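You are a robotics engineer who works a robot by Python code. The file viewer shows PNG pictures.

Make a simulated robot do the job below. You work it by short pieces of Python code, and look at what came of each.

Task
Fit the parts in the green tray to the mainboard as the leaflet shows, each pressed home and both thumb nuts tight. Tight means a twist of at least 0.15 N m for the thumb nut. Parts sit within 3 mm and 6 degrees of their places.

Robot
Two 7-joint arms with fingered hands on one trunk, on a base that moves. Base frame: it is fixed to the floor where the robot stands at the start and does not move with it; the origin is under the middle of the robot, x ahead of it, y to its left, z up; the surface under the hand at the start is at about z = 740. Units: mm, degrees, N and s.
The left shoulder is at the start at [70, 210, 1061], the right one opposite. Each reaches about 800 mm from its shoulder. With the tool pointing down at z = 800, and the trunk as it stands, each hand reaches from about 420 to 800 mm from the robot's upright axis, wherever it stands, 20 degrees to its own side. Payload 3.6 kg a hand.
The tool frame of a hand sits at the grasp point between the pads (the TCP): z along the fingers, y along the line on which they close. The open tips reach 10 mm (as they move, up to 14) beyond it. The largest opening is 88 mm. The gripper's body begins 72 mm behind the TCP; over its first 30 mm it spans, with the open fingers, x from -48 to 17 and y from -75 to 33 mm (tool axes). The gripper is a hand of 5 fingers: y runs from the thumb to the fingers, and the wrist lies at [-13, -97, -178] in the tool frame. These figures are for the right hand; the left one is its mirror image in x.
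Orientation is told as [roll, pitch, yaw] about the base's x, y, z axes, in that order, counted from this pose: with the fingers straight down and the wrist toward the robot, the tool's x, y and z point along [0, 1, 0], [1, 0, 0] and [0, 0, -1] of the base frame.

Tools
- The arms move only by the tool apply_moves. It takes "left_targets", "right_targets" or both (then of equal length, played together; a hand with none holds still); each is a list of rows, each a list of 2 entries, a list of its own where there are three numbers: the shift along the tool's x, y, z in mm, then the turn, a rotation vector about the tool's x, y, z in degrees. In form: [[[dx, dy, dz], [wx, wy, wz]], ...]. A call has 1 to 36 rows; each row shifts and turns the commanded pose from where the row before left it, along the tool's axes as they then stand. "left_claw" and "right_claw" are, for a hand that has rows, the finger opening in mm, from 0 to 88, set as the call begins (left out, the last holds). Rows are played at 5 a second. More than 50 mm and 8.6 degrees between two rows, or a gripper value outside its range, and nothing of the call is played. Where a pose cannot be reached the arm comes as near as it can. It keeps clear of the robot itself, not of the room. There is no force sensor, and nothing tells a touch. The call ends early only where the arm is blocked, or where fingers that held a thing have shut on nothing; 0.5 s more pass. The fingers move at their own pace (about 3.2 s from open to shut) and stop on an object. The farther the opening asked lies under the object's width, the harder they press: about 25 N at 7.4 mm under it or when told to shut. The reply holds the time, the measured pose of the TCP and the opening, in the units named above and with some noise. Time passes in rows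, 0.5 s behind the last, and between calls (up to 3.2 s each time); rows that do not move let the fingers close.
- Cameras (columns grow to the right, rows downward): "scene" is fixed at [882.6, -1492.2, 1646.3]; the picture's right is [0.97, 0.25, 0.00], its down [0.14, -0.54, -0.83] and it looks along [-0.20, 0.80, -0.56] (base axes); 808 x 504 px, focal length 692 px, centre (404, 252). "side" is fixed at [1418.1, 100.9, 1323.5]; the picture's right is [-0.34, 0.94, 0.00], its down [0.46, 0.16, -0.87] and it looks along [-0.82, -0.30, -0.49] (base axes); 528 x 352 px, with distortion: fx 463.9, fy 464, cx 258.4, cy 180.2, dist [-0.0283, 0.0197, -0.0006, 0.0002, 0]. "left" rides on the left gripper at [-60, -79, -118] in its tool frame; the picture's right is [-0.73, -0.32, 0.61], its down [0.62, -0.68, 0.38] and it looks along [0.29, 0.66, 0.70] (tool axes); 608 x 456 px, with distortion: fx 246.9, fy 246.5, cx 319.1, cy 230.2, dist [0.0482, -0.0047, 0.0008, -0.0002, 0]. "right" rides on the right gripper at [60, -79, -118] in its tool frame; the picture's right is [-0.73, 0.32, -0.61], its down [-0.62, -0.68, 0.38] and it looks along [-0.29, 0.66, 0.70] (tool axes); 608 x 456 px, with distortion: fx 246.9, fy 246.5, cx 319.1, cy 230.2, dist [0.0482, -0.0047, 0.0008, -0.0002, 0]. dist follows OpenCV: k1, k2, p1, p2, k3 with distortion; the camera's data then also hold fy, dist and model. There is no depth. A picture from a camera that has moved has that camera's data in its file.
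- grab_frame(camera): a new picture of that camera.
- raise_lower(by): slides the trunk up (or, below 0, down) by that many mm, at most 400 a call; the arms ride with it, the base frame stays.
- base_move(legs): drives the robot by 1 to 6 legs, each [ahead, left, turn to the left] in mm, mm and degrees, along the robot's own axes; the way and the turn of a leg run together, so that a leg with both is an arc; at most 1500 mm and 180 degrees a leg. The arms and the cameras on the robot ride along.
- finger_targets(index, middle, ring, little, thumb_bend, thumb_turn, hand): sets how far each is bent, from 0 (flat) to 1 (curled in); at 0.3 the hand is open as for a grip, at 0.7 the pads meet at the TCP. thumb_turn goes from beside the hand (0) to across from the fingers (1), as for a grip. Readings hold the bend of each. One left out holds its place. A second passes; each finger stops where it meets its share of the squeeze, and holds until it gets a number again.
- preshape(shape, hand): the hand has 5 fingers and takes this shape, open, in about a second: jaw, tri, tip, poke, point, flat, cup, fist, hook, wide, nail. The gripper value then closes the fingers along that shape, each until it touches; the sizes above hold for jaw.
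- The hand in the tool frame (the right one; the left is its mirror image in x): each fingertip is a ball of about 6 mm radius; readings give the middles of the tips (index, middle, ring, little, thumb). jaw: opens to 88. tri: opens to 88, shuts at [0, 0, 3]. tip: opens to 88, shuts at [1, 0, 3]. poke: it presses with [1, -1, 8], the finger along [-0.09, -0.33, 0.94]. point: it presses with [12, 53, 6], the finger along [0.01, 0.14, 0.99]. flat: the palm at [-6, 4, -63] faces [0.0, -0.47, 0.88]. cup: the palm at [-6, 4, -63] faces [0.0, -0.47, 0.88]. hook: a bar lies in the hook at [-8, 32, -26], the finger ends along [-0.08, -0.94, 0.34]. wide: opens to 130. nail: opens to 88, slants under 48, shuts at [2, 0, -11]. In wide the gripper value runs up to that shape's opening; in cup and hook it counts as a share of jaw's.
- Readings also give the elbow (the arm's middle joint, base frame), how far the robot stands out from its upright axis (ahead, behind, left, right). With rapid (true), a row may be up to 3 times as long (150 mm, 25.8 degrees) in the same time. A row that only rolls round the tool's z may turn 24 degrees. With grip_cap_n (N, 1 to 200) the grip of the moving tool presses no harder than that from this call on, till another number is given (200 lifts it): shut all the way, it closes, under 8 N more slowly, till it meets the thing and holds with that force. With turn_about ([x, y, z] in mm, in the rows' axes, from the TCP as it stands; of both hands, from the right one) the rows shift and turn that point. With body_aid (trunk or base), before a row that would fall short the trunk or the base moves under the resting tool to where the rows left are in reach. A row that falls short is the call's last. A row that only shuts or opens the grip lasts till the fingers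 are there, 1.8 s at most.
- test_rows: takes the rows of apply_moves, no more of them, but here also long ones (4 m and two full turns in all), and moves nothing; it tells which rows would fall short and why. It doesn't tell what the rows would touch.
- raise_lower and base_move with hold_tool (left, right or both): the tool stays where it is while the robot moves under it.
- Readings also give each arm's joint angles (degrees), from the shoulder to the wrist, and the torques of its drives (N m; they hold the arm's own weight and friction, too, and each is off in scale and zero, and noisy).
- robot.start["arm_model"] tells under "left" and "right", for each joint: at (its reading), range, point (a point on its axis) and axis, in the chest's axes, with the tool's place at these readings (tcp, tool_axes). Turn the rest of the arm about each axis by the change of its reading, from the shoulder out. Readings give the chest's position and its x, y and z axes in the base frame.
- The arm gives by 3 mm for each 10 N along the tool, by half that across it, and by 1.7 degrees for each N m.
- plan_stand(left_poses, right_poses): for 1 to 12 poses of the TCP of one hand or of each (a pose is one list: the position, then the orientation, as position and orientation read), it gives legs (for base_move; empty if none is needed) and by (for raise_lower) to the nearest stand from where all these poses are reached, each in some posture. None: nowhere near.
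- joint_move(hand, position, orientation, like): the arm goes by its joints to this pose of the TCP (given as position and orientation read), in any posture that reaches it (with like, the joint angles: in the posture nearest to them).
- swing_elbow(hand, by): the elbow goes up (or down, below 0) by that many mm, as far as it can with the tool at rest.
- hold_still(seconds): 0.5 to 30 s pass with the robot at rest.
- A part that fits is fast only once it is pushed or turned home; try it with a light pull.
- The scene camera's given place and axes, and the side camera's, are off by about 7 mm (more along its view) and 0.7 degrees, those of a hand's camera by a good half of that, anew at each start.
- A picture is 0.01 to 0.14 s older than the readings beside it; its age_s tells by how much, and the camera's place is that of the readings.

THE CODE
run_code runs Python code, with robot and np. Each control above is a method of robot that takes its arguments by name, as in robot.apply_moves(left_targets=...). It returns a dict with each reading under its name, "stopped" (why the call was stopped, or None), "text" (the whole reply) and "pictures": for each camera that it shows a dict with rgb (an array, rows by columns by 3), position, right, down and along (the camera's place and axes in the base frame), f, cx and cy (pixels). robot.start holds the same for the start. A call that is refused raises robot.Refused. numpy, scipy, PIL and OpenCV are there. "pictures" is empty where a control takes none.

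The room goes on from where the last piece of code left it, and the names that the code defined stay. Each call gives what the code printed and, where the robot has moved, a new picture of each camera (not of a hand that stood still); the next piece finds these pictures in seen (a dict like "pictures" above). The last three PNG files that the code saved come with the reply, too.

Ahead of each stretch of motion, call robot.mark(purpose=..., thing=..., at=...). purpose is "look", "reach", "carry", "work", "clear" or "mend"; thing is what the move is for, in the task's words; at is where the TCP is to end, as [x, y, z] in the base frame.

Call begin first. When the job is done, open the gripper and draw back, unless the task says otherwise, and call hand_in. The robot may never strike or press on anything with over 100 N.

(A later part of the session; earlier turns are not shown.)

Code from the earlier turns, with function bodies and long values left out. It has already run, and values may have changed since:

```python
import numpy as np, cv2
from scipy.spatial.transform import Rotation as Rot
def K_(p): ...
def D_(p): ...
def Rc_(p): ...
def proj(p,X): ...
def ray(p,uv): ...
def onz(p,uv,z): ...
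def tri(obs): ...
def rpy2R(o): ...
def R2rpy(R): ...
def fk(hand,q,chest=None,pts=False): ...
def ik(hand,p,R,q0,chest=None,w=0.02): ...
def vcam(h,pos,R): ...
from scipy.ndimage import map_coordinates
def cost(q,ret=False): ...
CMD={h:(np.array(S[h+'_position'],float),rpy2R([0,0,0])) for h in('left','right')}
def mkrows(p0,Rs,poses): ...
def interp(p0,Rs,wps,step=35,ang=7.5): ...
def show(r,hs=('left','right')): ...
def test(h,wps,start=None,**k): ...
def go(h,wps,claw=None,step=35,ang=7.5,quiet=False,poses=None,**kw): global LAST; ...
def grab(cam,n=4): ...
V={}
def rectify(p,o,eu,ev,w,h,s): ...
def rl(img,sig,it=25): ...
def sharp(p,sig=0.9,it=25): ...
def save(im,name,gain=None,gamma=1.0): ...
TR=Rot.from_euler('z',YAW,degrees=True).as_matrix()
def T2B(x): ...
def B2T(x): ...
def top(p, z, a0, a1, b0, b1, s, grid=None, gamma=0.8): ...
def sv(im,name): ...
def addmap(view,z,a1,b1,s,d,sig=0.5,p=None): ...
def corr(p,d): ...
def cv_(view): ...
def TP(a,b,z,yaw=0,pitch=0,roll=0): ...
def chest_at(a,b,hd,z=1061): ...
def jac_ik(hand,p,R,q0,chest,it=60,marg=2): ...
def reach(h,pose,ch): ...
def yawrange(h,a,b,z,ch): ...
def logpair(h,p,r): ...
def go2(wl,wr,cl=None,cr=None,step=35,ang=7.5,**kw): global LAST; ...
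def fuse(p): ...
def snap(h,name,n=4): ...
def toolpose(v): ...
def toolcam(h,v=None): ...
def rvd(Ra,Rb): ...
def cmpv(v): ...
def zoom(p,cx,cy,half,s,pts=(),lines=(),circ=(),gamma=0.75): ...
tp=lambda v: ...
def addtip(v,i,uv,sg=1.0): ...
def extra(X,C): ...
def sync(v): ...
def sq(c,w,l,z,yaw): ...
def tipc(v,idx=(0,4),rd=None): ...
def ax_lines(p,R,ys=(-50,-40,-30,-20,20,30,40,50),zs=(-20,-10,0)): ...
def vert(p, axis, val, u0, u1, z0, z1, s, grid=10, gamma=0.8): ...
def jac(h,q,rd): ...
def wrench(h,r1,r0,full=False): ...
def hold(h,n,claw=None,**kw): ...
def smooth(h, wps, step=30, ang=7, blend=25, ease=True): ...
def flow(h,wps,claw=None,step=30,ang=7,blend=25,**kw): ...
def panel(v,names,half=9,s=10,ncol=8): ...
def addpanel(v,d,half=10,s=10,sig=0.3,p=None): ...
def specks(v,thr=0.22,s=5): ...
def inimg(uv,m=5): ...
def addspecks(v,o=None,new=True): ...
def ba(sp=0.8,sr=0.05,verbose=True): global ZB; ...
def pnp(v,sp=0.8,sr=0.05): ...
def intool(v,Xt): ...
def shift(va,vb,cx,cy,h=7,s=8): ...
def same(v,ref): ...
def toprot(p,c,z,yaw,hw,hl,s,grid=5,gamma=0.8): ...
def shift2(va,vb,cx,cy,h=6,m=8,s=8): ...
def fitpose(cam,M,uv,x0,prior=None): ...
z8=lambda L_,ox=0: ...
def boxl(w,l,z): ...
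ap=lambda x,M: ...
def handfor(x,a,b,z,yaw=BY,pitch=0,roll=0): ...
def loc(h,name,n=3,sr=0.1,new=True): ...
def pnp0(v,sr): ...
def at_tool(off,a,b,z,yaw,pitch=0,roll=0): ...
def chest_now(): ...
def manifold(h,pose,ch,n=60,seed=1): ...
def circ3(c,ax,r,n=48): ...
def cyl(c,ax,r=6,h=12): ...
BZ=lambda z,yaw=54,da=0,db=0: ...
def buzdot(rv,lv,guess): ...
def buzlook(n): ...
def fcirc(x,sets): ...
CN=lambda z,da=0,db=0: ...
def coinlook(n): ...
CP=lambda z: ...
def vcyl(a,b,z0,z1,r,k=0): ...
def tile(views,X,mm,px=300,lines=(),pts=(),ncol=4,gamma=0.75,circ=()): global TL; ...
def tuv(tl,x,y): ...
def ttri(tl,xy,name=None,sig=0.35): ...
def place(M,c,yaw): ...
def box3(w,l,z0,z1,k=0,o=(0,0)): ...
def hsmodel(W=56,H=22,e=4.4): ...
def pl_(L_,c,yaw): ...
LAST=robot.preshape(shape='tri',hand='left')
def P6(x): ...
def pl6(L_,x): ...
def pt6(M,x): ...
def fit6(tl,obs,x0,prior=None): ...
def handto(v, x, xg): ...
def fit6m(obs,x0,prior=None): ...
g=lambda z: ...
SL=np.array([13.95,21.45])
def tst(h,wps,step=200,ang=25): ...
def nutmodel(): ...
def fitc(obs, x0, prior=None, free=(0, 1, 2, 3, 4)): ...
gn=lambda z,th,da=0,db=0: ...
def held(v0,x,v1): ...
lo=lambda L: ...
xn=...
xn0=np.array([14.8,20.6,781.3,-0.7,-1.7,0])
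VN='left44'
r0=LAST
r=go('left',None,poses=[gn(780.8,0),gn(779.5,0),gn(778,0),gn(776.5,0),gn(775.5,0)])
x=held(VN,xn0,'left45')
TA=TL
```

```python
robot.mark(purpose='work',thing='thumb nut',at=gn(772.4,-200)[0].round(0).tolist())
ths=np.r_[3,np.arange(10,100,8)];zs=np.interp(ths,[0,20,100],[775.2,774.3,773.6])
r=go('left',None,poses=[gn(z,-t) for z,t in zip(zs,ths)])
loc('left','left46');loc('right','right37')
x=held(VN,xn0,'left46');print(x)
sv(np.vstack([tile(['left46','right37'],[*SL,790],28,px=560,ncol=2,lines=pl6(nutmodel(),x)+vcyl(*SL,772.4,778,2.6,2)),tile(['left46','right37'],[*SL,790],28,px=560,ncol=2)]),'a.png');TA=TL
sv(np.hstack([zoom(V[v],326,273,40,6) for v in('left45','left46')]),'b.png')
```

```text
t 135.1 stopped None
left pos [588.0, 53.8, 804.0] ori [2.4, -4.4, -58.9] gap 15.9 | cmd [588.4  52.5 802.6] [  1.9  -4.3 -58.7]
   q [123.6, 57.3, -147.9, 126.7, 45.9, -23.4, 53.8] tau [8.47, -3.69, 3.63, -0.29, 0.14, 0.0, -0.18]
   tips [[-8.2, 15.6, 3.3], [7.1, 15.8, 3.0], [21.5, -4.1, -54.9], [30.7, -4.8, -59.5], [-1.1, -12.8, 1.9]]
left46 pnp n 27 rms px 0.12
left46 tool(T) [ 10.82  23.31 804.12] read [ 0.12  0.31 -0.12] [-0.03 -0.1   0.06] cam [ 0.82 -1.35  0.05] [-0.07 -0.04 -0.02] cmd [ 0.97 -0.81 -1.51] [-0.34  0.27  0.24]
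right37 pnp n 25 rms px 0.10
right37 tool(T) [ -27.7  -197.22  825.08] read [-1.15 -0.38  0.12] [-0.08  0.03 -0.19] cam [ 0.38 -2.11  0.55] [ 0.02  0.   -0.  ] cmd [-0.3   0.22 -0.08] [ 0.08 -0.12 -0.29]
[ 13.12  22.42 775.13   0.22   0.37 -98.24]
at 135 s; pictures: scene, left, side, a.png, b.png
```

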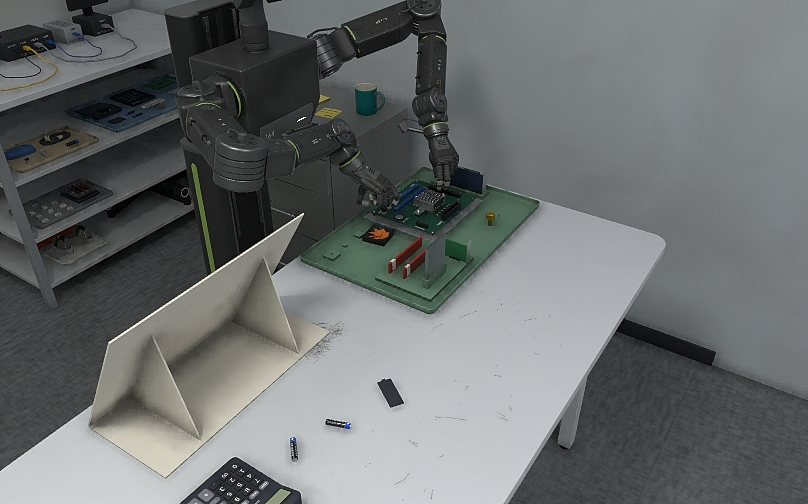

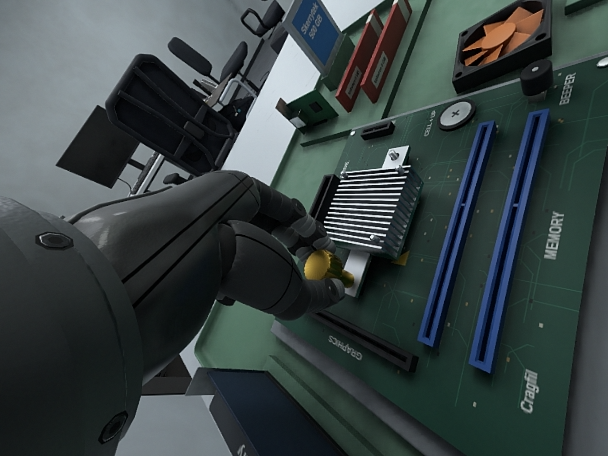

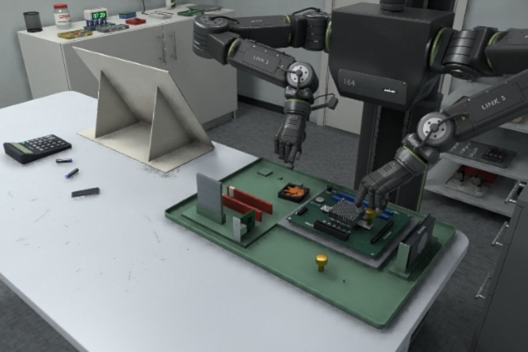

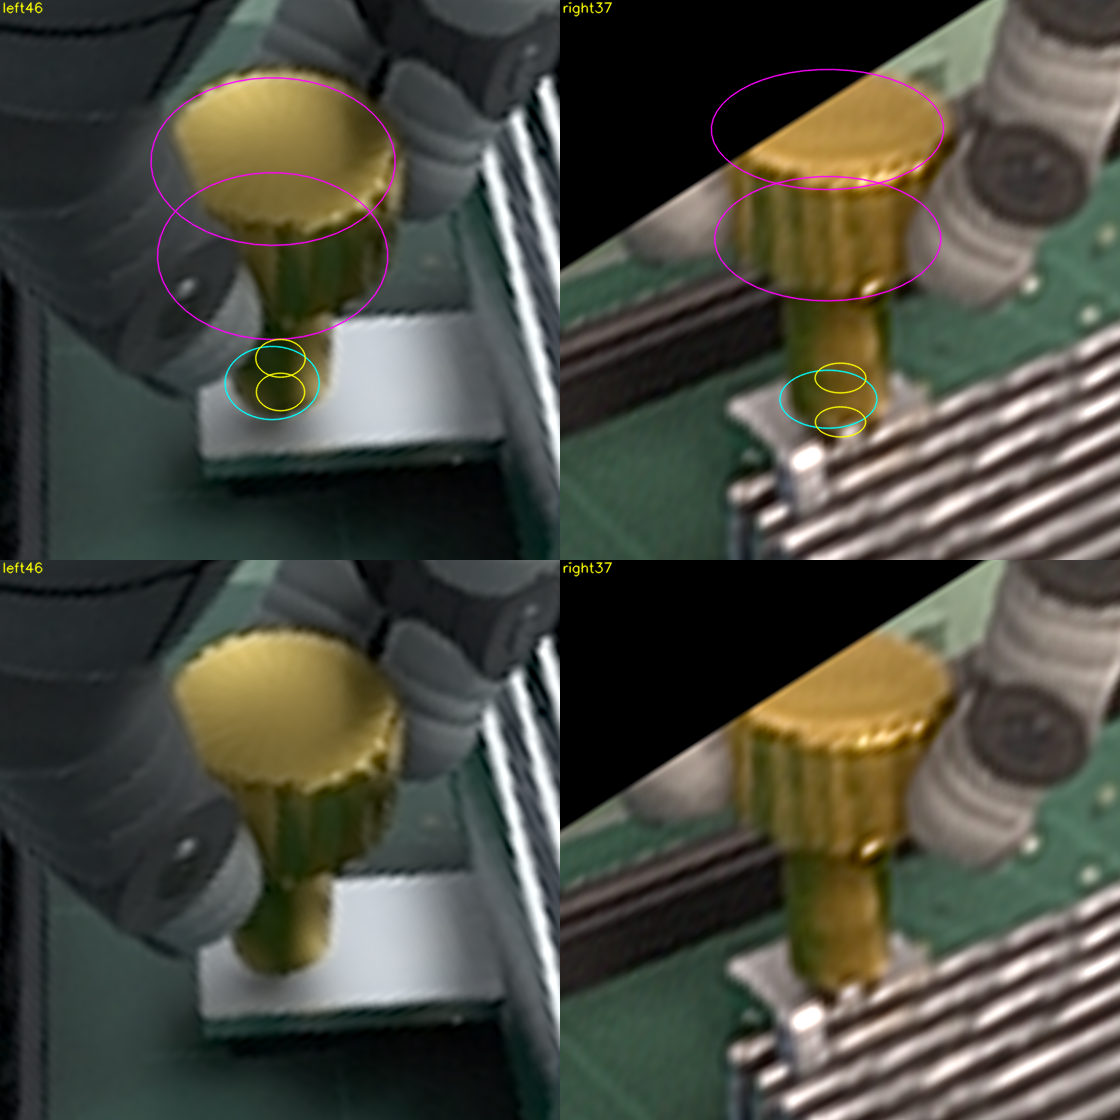

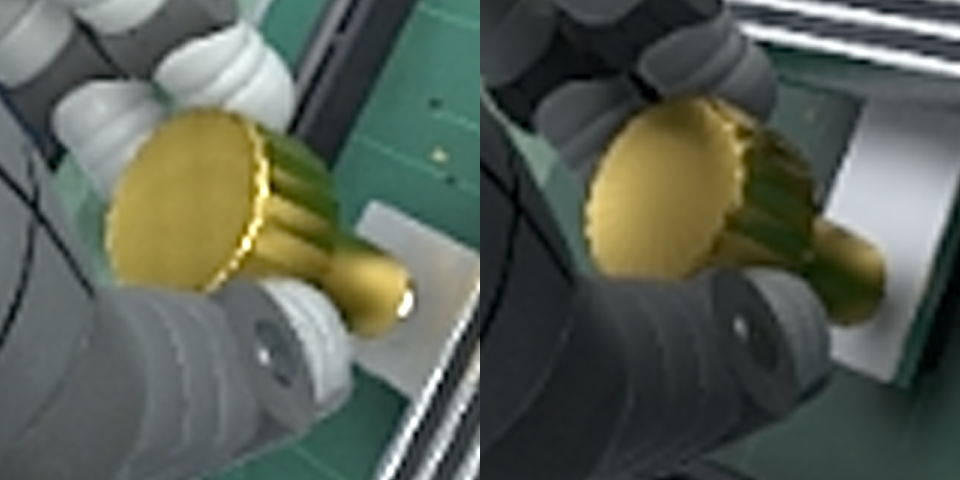

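```python
def nutstrip(views,S_,px=330,ncol=4,z=772.4,mm=22,lines=True):
    L_=[(circ3(T2B([*S_,z+h]),[0,0,1],r_),k) for h,r_,k in((0,5,1),(20.3,11.1,0),(32.2,10.7,0))] if lines else []
    return tile(views,[*S_,790],mm,px=px,ncol=ncol,lines=L_)
sv(np.vstack([nutstrip(['right36','right37','left45','left46'],SL,px=350,z=776),nutstrip(['right36','right37','left45','left46'],SL,px=350,z=775)]),'a.png')
xn=fitc([(TA,32.2,10.7,lo([(175,685),(210,648),(250,630),(290,628),(340,640),(380,672),(375,753),(335,780),(290,787),(250,783),(210,760),(750,722),(800,742),(860,741),(910,727),(945,700),(930,655),(890,637)])),
 (TA,20.3,11.1,lo([(285,880),(340,868),(380,840),(750,830),(800,852),(870,853)])),
 (TA,0,5,lo([(234,945),(250,965),(280,975),(312,965),(328,942),(793,970),(810,985),(870,984),(886,968)]))],[*SL,775,0,0,0],prior=[5,5,3,10,10,10])
```

```text
pose [ 13.37  21.25 775.81   0.01   1.18   0.  ] +- [0.14 0.11 0.11 0.25 0.24] res mm [-0.2  0.1  0.5  0.5  0.3 -0.2 -0.2  0.1  0.  -0.1 -0.8  0.4  0.4 -0.1
 -0.5 -0.5 -0.   0.1 -0.2 -0.3 -0.2  0.3  0.4  0.3  0.3  0.3  0.4  0.1
 -0.1 -0.   0.3  0.4  0.3]
at 135 s; pictures: a.png
```

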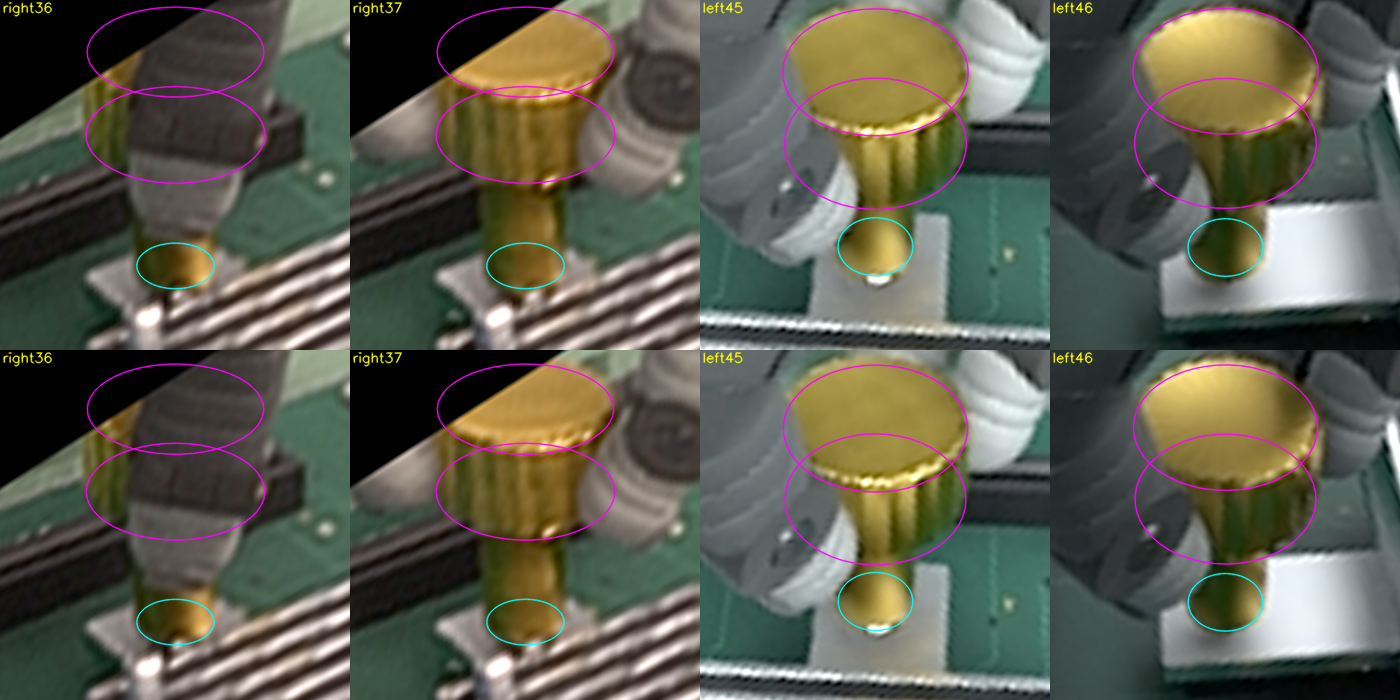

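```python
ths=np.r_[102,np.arange(110,215,8),218]
ps=[gn(773.6,-t,0.6*min(1,(t-98)/30),-0.9*min(1,(t-98)/30)) for t in ths]
tst('left',ps)
r=go('left',None,poses=ps)
loc('left','left47');loc('right','right38')
x=held(VN,xn0,'left47');print(x)
sv(np.vstack([nutstrip(['right37','right38','left46','left47'],SL,px=350,z=775.7),nutstrip(['right37','right38','left46','left47'],SL,px=350,z=775,lines=False)]),'a.png')
uv=proj(cv_('right37'),T2B([*SL,797]))[0];print(uv,shift2('right37','right38',*uv,10),np.diff(proj(cv_('right37'),T2B(np.array([[*SL,797],[*SL,796]]))),axis=0))
```

```text
16 rows: every row is in reach
t 139.0 stopped None
left pos [589.2, 50.7, 804.2] ori [2.1, -3.7, -178.5] gap 15.9 | cmd [592.7  50.4 802.6] [   1.9   -4.3 -178.7]
   q [111.3, 24.7, -145.7, 78.7, 157.5, -80.9, -142.1] tau [14.68, -2.08, 2.88, -0.89, -0.17, -0.28, -0.15]
   tips [[-7.4, 14.2, 3.1], [6.7, 15.1, 3.2], [21.0, -4.7, -55.0], [30.7, -4.8, -59.5], [0.3, -13.7, 1.6]]
left47 pnp n 20 rms px 0.10
left47 tool(T) [ 15.51  22.98 803.27] read [-2.43 -1.9   0.93] [-0.14  0.03  0.04] cam [-0.47 -2.25 -0.26] [-0.    0.03 -0.  ] cmd [ 1.04 -1.08 -0.67] [-0.2   0.67 -0.16]
right38 pnp n 25 rms px 0.07
right38 tool(T) [ -27.75 -197.5   825.11] read [-1.09 -0.42  0.09] [-0.06 -0.08 -0.17] cam [ 0.51 -2.    0.59] [ 0.01 -0.02  0.03] cmd [-0.25  0.5  -0.11] [ 0.07 -0.14 -0.27]
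[ 13.86  21.72 774.25  -0.56   0.41 142.16]
[154.35  20.15] (array([-5.38,  8.  ]), 0.322) [[-0.19  1.32]]
at 139 s; pictures: scene, left, side, a.png
```

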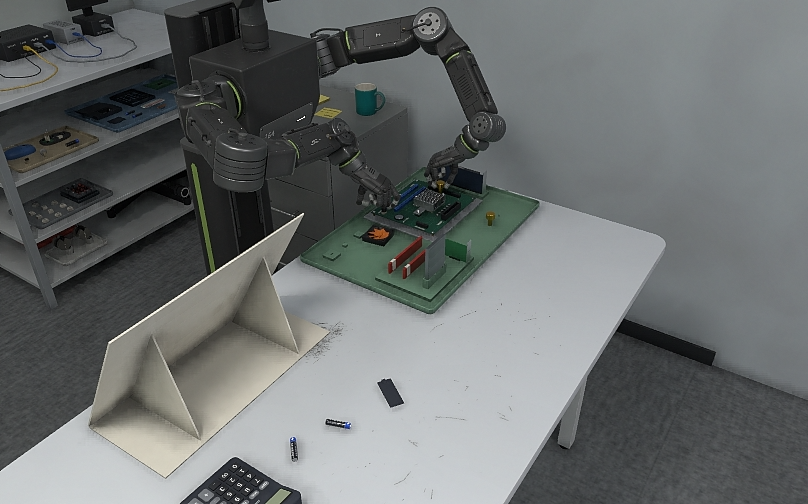

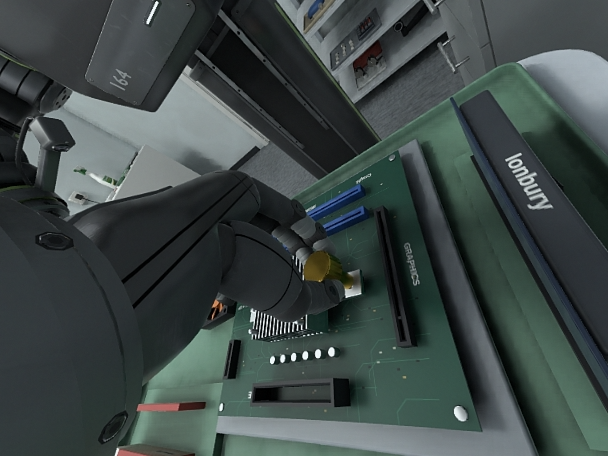

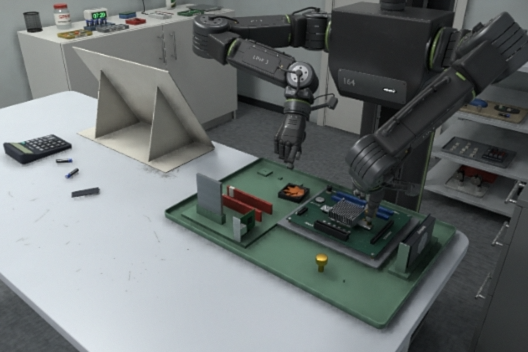

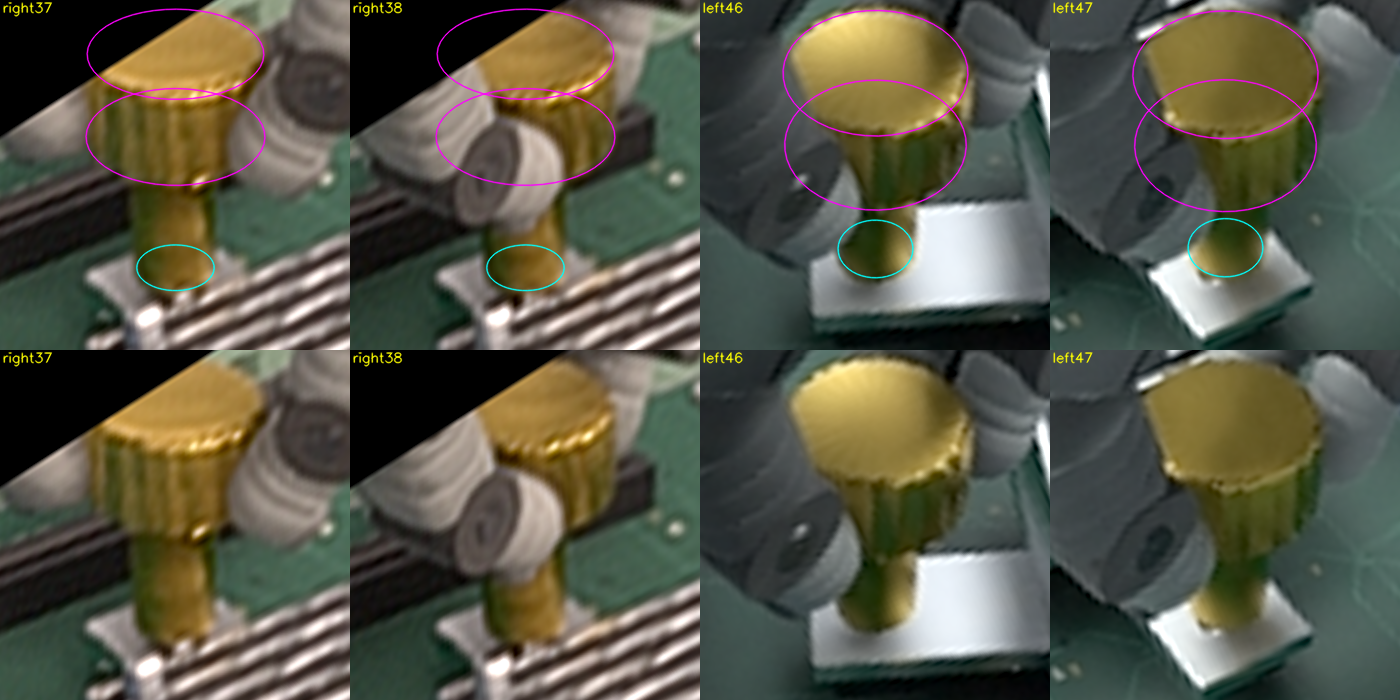

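```python
NG=np.array([0,1.3,29.5])
OFFC=np.zeros(2)
def gs(S_,z,yaw):
    o=OFF(yaw);return at_tool(NG,S_[0]+o[0],S_[1]+o[1],z,yaw)
OFF=lambda yaw:np.array([np.interp(yaw,[-160,-40,60],[0.9,0.7,0.0]),np.interp(yaw,[-160,-40,60],[-0.9,-0.6,0.2])])
def arc(y0,y1,st):
    n=1
    while True:
        w=np.ones(n)
        if n>=3:w[0]=w[-1]=0.45
        if abs(y1-y0)/w.sum()<=st:break
        n+=1
    return y0+(y1-y0)*np.cumsum(w)/w.sum()
ps=[CMD['left'],gs(SL,775.6,-155)]+[gs(SL,775.6,y) for y in arc(-155,65,19)]
print(robot.test_rows(left_targets=mkrows(*CMD['left'],ps))['text'][:200])
r=go('left',None,poses=ps,claw=30,grip_cap_n=200)
loc('left','left48');loc('right','right39')
print(intool('left48',[*SL,775.2]))
sv(np.vstack([nutstrip(['right37','right38','right39','left48'],SL,px=350,z=775.2),nutstrip(['right37','right38','right39','left48'],SL,px=350,z=775,lines=False)]),'a.png')
```

```text
every row is in reach
left fingertips at the last pose, as now bent (base frame): [[603.0, 57.0, 802.0], [593.0, 66.0, 802.0], [571.0, 63.0, 859.0], [563.0, 69.0, 863.0], [579.0, 41.0, 802.0]]
t 143.4 stopped None
left pos [588.8, 49.8, 804.8] ori [-0.1, -0.1, 46.1] gap 29.7 | cmd [589.3  50.  805.1] [ 0.   0.  46.1]
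   q [118.6, 22.4, -138.7, 117.8, 79.7, -79.1, 154.3] tau [15.1, -1.43, 3.69, -0.78, -0.25, -0.4, -0.08]
   tips [[-7.9, 21.0, 3.8], [6.8, 21.5, 2.6], [20.6, -6.0, -45.5], [31.0, -7.2, -52.2], [-0.1, -20.8, 1.7]]
left48 pnp n 17 rms px 0.08
left48 tool(T) [ 13.61  20.11 804.84] read [-0.62 -0.01 -0.04] [ 0.09 -0.    0.09] cam [-0.16  0.41 -0.57] [ 0.02 -0.02  0.03] cmd [-0.21  0.37  0.26] [0.04 0.13 0.09]
right39 pnp n 26 rms px 0.12
right39 tool(T) [ -27.65 -197.42  825.07] read [-1.14 -0.37  0.03] [-0.06  0.02 -0.18] cam [ 0.36 -1.99  0.56] [ 0.03 -0.01  0.02] cmd [-0.35  0.42 -0.07] [ 0.1  -0.14 -0.28]
[ 0.33  1.35 29.64]
at 143 s; pictures: scene, left, side, a.png
```

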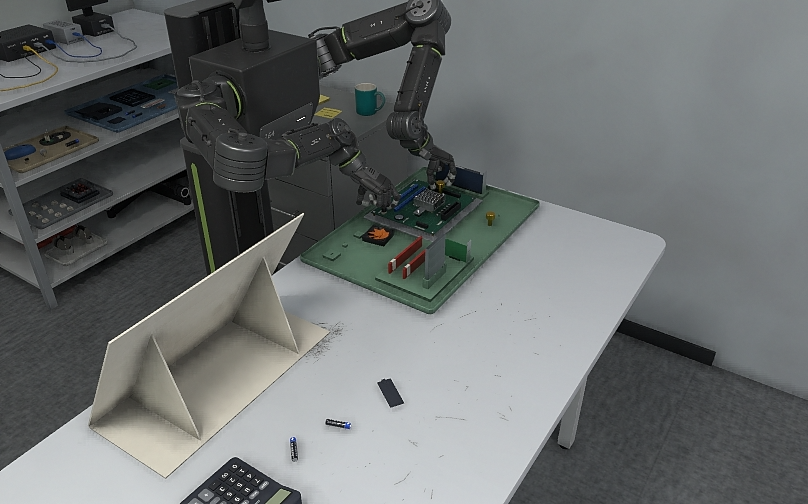

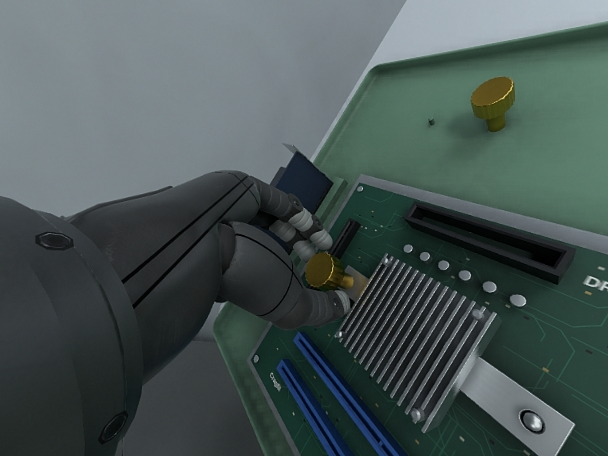

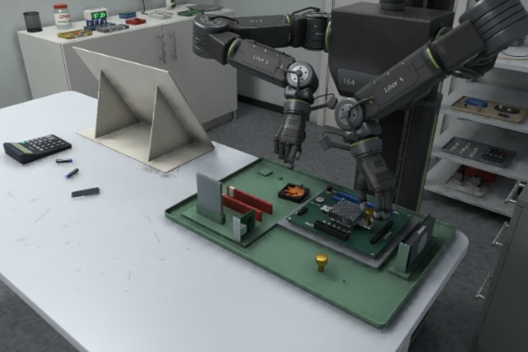

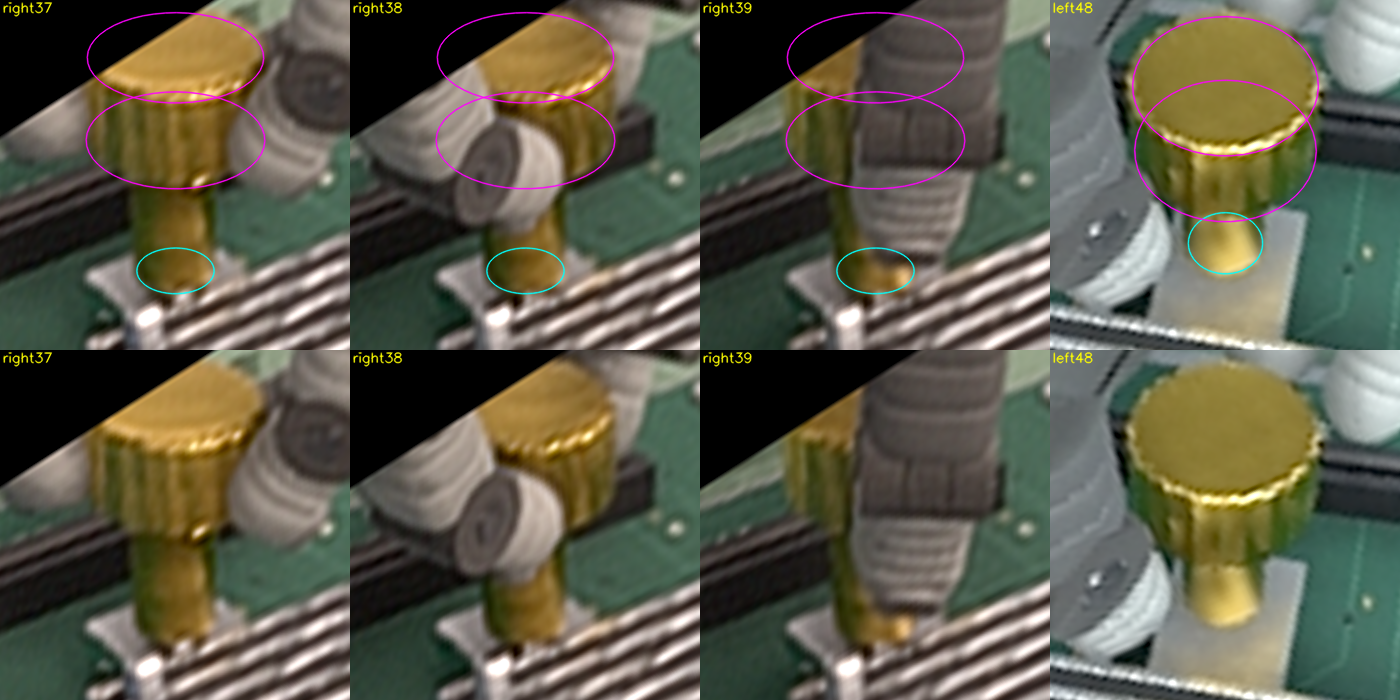

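```python
def stroke(S_,z0,y0,y1,cap=16,pitch=1.6,st=16,close=True,quiet=False):
    ys=arc(y0,y1,st);ps=([CMD['left']] if close else [])+[gs(S_,z0-0.3-pitch*(y0-y)/360,y) for y in ys]
    return go('left',None,poses=ps,claw=13 if close else None,grip_cap_n=cap,quiet=quiet)
def windback(S_,z,y0,y1):
    return go('left',None,poses=[CMD['left']]+[gs(S_,z,y) for y in arc(y0,y1,20)],claw=30,grip_cap_n=200,quiet=True)
r=stroke(SL,775.3,65,-155)
loc('left','left49');loc('right','right40')
print(intool('left49',[*SL,774.2]))
sv(np.vstack([nutstrip(['right38','right40','left47','left49'],SL,px=350,z=774.2),nutstrip(['right38','right40','left47','left49'],SL,px=350,z=775,lines=False)]),'a.png')
```

```text
t 147.8 stopped None
left pos [590.9, 50.6, 804.0] ori [0.0, -0.1, -174.1] gap 17.0 | cmd [592.   49.8 803.5] [   0.     0.  -173.9]
   q [106.0, 32.6, -131.0, 82.3, 143.2, -81.1, -127.2] tau [16.23, -1.73, 4.03, -1.68, -0.29, 0.02, -0.17]
   tips [[-6.7, 14.6, 3.5], [8.1, 13.2, 2.4], [20.8, -4.1, -55.1], [31.8, -5.0, -59.0], [0.0, -13.6, 2.1]]
left49 pnp n 23 rms px 0.09
left49 tool(T) [ 15.63  22.59 803.7 ] read [-0.91 -1.06  0.3 ] [-0.1   0.13 -0.03] cam [-2.85 -1.81 -1.18] [-0.04 -0.05 -0.12] cmd [ 0.39 -1.48 -0.18] [-0.05  0.03  0.17]
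right40 pnp n 26 rms px 0.09
right40 tool(T) [ -27.78 -197.33  825.1 ] read [-1.13 -0.39  0.1 ] [-0.04 -0.05 -0.19] cam [ 0.48 -1.98  0.61] [0.02 0.01 0.01] cmd [-0.22  0.33 -0.1 ] [ 0.09 -0.11 -0.29]
[ 0.35  2.03 29.5 ]
at 148 s; pictures: scene, left, side, a.png
```

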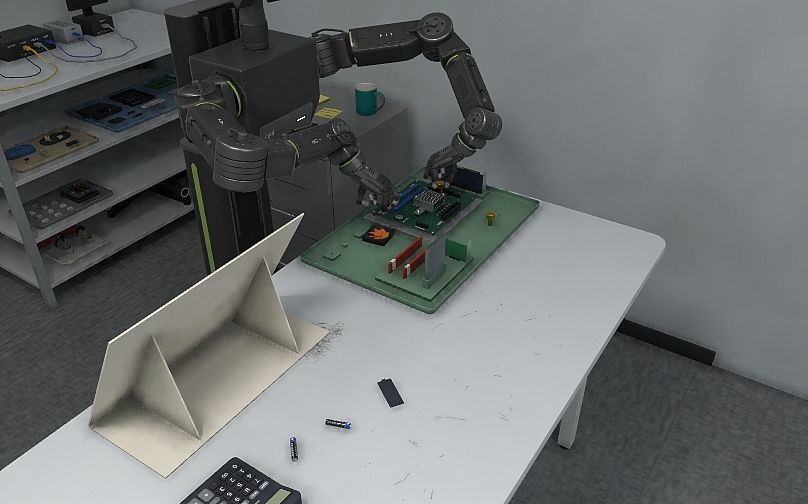

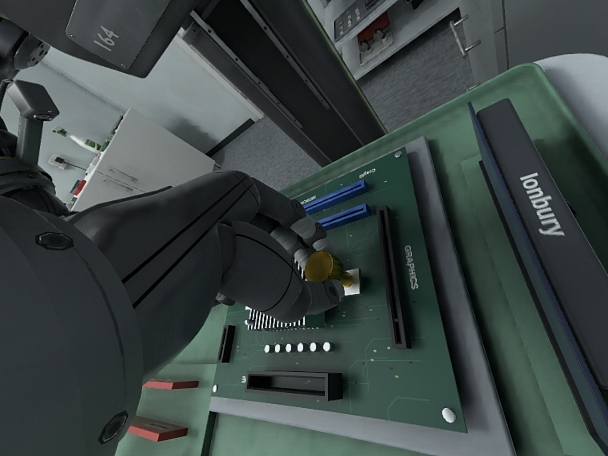

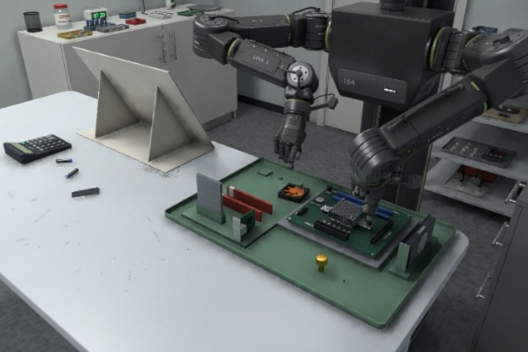

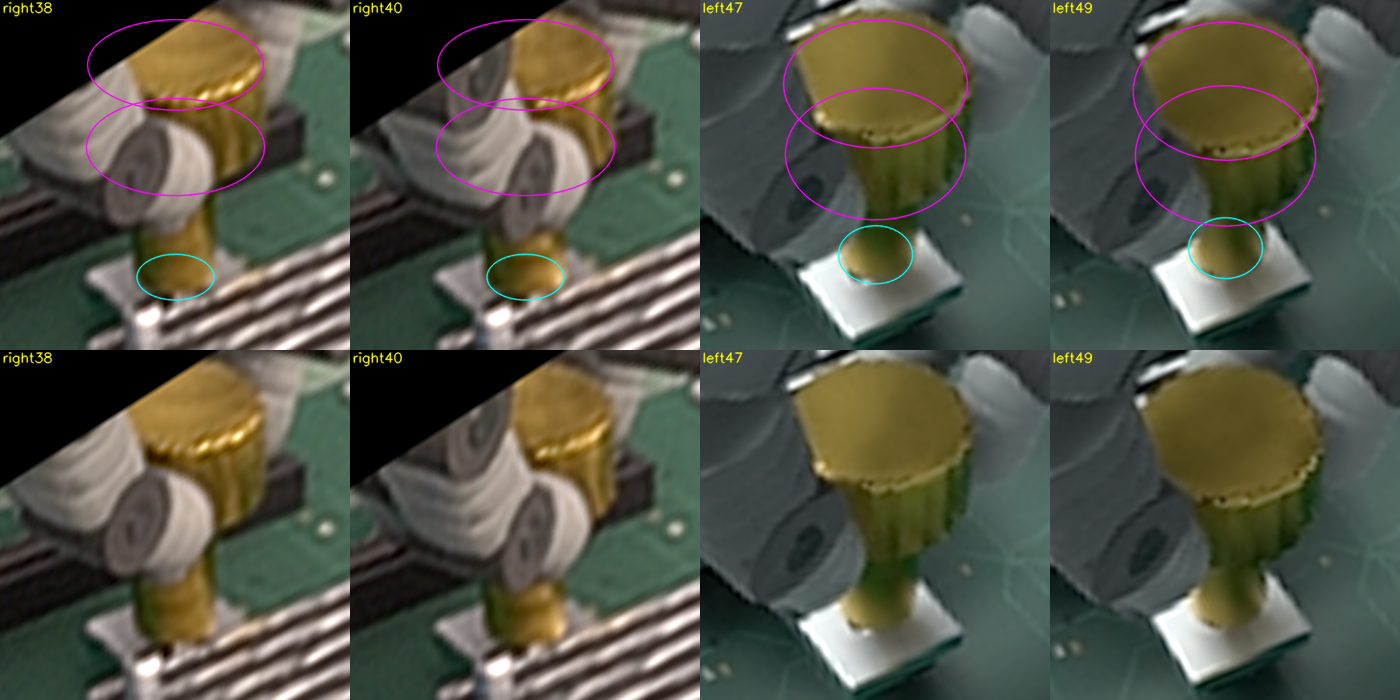

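```python
def unwrap(v,S_,r_,z0,z1,d0=-80,d1=80,s=20):
    c=cv_(v);o=B2T(c['position']);ph=np.arctan2(o[1]-S_[1],o[0]-S_[0])
    t=ph+np.radians(np.linspace(d0,d1,int(np.radians(d1-d0)*11*s/2)));z=np.arange(z1,z0,-1/s);T_,Z=np.meshgrid(t,z)
    X=np.c_[S_[0]+r_*np.cos(T_.ravel()),S_[1]+r_*np.sin(T_.ravel()),Z.ravel()];uv=proj(c,T2B(X)).astype(np.float32)
    im=cv2.remap(V[v]['rgbf'].astype(np.float32),uv[:,0].reshape(Z.shape),uv[:,1].reshape(Z.shape),cv2.INTER_CUBIC).clip(0,255)
    im=(255*(im/np.percentile(im,99.7)).clip(0,1)**0.75).astype(np.uint8).copy()
    for zz in np.arange(np.ceil(z0),z1):
        y=int((z1-zz)*s);cv2.line(im,(0,y),(8,y),(255,0,255));cv2.line(im,(im.shape[1]//2-3,y),(im.shape[1]//2+3,y),(255,0,255));cv2.putText(im,'%d'%zz,(10,y+4),0,0.4,(0,255,255),1,cv2.LINE_AA)
    cv2.putText(im,v,(60,12),0,0.45,(255,255,255),1,cv2.LINE_AA);return im
sv(np.vstack([np.hstack([unwrap(v,SL,10.8,803,812) for v in('right36','right37','right38','right39','right40')]),np.hstack([unwrap(v,SL,10.8,803,812) for v in('left45','left46','left47','left48','left49')]),np.hstack([unwrap(v,SL,5,769,780) for v in('right36','right37','right38','right39','right40')]),np.hstack([unwrap(v,SL,5,769,780) for v in('left45','left46','left47','left48','left49')])]),'a.png')
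sv(np.hstack([zoom(V[v],322,265,42,5.5) for v in('left45','left47','left49')]),'b.png')
print(jac('left',LAST['left_joint angles'],LAST)[5])
```

```text
[ 0.    0.96 -0.23 -0.82  0.48  0.48  0.8 ]
at 148 s; pictures: a.png, b.png
```

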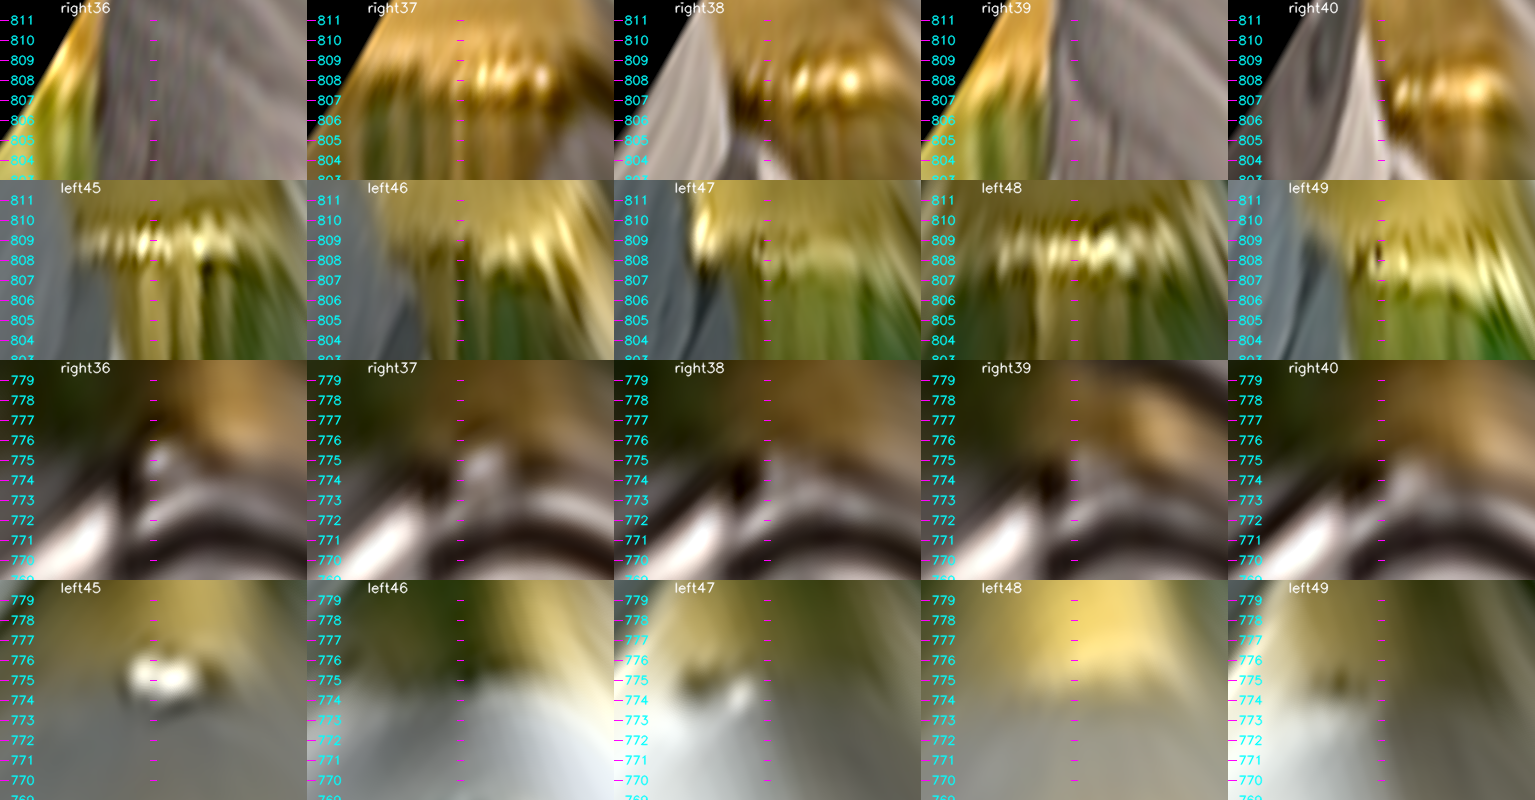

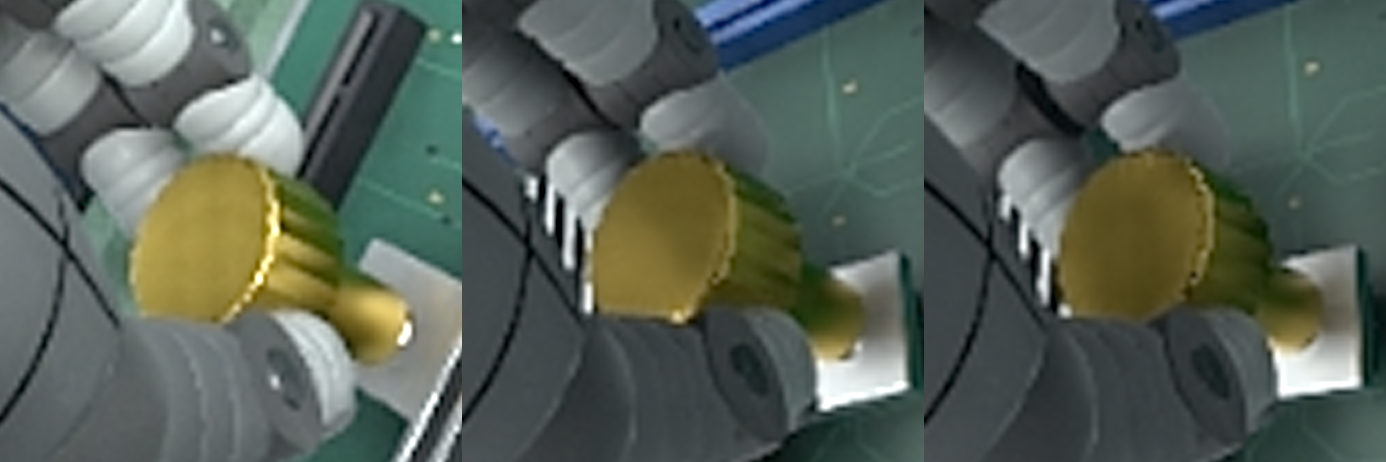

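```python
def rimz(v,S_,d0=15,d1=50,z0=802,z1=811):
    c=cv_(v);o=B2T(c['position']);ph=np.arctan2(o[1]-S_[1],o[0]-S_[0]);t=ph+np.radians(np.linspace(d0,d1,40));z=np.arange(z0,z1,0.05);T_,Z=np.meshgrid(t,z)
    X=np.c_[S_[0]+10.8*np.cos(T_.ravel()),S_[1]+10.8*np.sin(T_.ravel()),Z.ravel()];uv=proj(c,T2B(X))
    g_=map_coordinates(V[v]['rgbf'][...,:2].mean(2),[uv[:,1],uv[:,0]],order=3).reshape(Z.shape).mean(1);return round(float(z[g_.argmax()]),2)
print([rimz(v,SL) for v in('right37','right38','right40')])
OFF=lambda yaw:np.array([np.interp(yaw,[-160,-40,60],[0.6,0.6,-0.1]),np.interp(yaw,[-160,-40,60],[-1.3,-0.6,0.3])])
import io,contextlib
NV={'left':49,'right':40}
def nloc(h,quiet=True,**k):
    NV[h]+=1;v=h+str(NV[h])
    if quiet:
        with contextlib.redirect_stdout(io.StringIO()) as f: loc(h,v,**k)
        print(f.getvalue().split('\n')[0],'| tool',B2T(toolpose(v)[0]).round(2),'cmd-',((CMD[h][0]-toolpose(v)[0])@TR).round(2))
    else: loc(h,v,**k)
    return v
zn=775.0
for i in range(2):
    windback(SL,zn+0.3,-155,65)
    r=stroke(SL,zn,65,-155,pitch=0.8,st=19,quiet=True)
    vl=nloc('left');vr=nloc('right');zr=rimz(vr,SL);print('t',r['t'],'rim',zr,'tau',r['left_joint torques'][4:],'gap',r['left_finger_gap'],'nut in tool',intool(vl,[*SL,zr-32.4]))
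    dz=zn-(zr-32.4);zn=zr-32.4
    if dz<0.3 or r['stopped']:break
vs=['right40']+['right%d'%k for k in range(41,NV['right']+1)]+[vl]
sv(np.vstack([nutstrip(vs,SL,px=350,z=zn),nutstrip(vs,SL,px=350,lines=False)]),'a.png')
```

```text
[808.3, 808.05, 807.5]
left50 pnp n 22 rms px 0.15 | tool [ 15.19  22.31 803.57] cmd- [ 0.54 -1.59  0.14]
right41 pnp n 24 rms px 0.12 | tool [ -27.77 -197.53  824.96] cmd- [-0.23  0.53  0.04]
t 156.1 rim 807.05 tau [-0.6, -0.23, -0.12] gap 14.0 nut in tool [ 0.31  1.55 28.92]
left51 pnp n 22 rms px 0.18 | tool [ 15.8   22.65 803.38] cmd- [-0.07 -1.92 -0.02]
right42 pnp n 26 rms px 0.08 | tool [ -27.57 -197.02  825.05] cmd- [-0.43  0.02 -0.05]
t 164.4 rim 806.7 tau [0.47, -0.18, -0.16] gap 16.8 nut in tool [ 0.35  2.19 29.08]
at 164 s; pictures: scene, side, a.png
```

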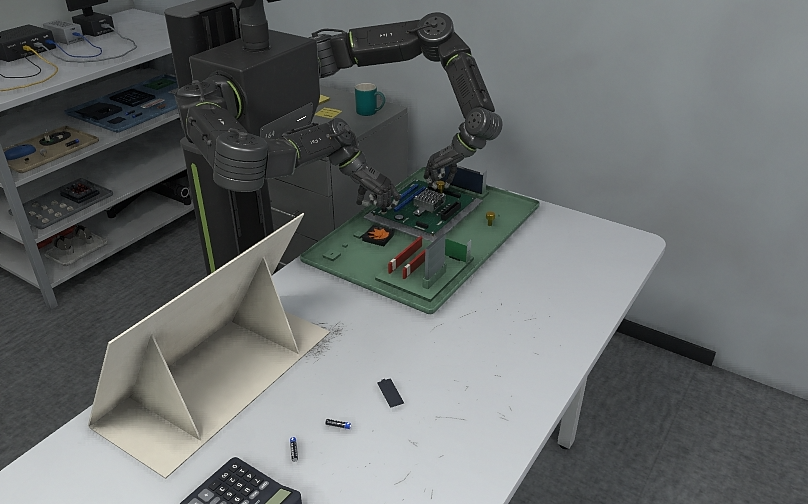

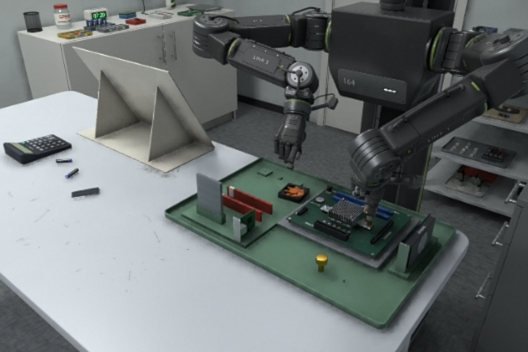

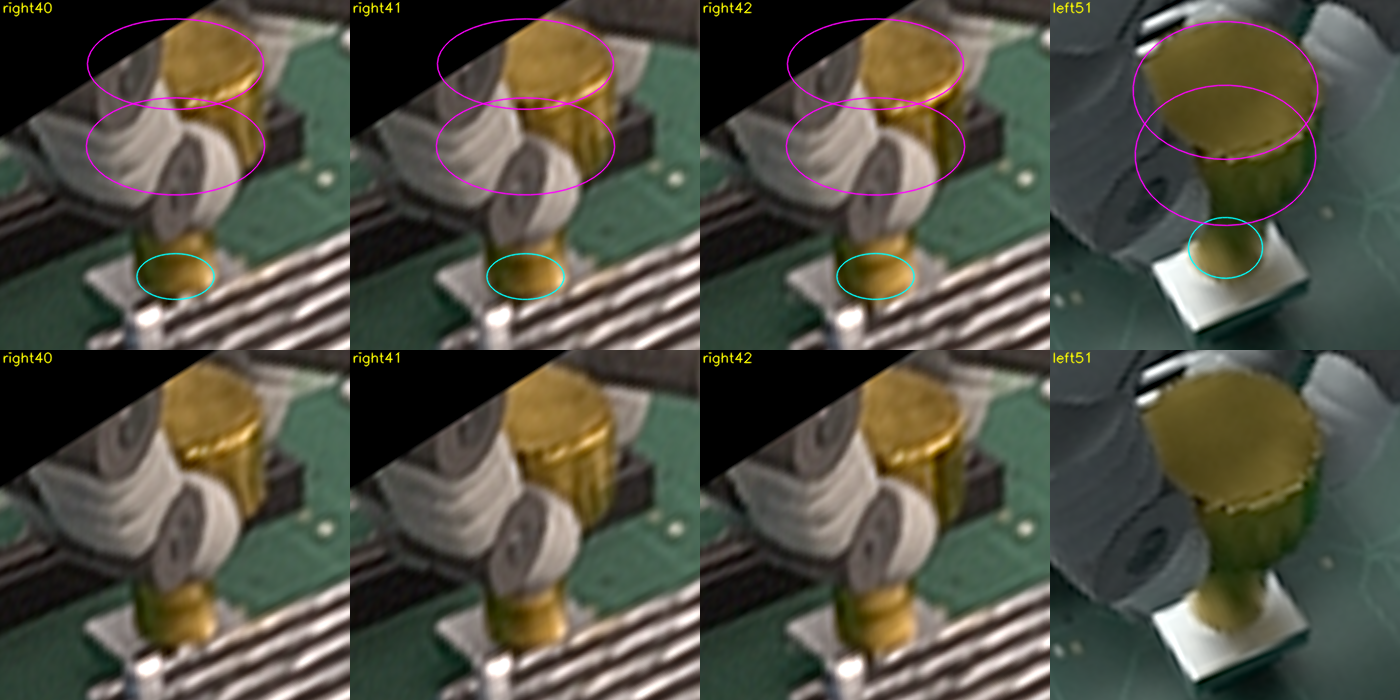

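```python
windback(SL,zn+0.3,-155,65)
r=stroke(SL,zn,65,-152,pitch=0.8,st=19,quiet=True)
vl=nloc('left');vr=nloc('right');zr=rimz(vr,SL);print('t',r['t'],'rim',zr,'tau',r['left_joint torques'],r['left_joint angles'],'gap',r['left_finger_gap'],'nut in tool',intool(vl,[*SL,zr-32.4]));zn=zr-32.4
vs=['right41','right42',vr,vl]
sv(np.vstack([nutstrip(vs,SL,px=350,lines=False),np.hstack([zoom(V[v],322,265,35,5) for v in('left49','left50','left51',vl)])]),'a.png')
```

```text
left52 pnp n 19 rms px 0.12 | tool [ 15.58  21.95 803.26] cmd- [ 0.12 -1.14 -0.24]
right43 pnp n 24 rms px 0.08 | tool [ -27.8  -197.19  825.11] cmd- [-0.2   0.19 -0.11]
t 172.9 rim 806.15 tau [17.55, -1.42, 4.99, -1.88, 0.11, -0.06, -0.15] [104.9, 34.5, -128.5, 83.0, 141.9, -80.5, -123.7] gap 16.0 nut in tool [-0.39  1.73 29.51]
at 173 s; pictures: scene, side, a.png
```

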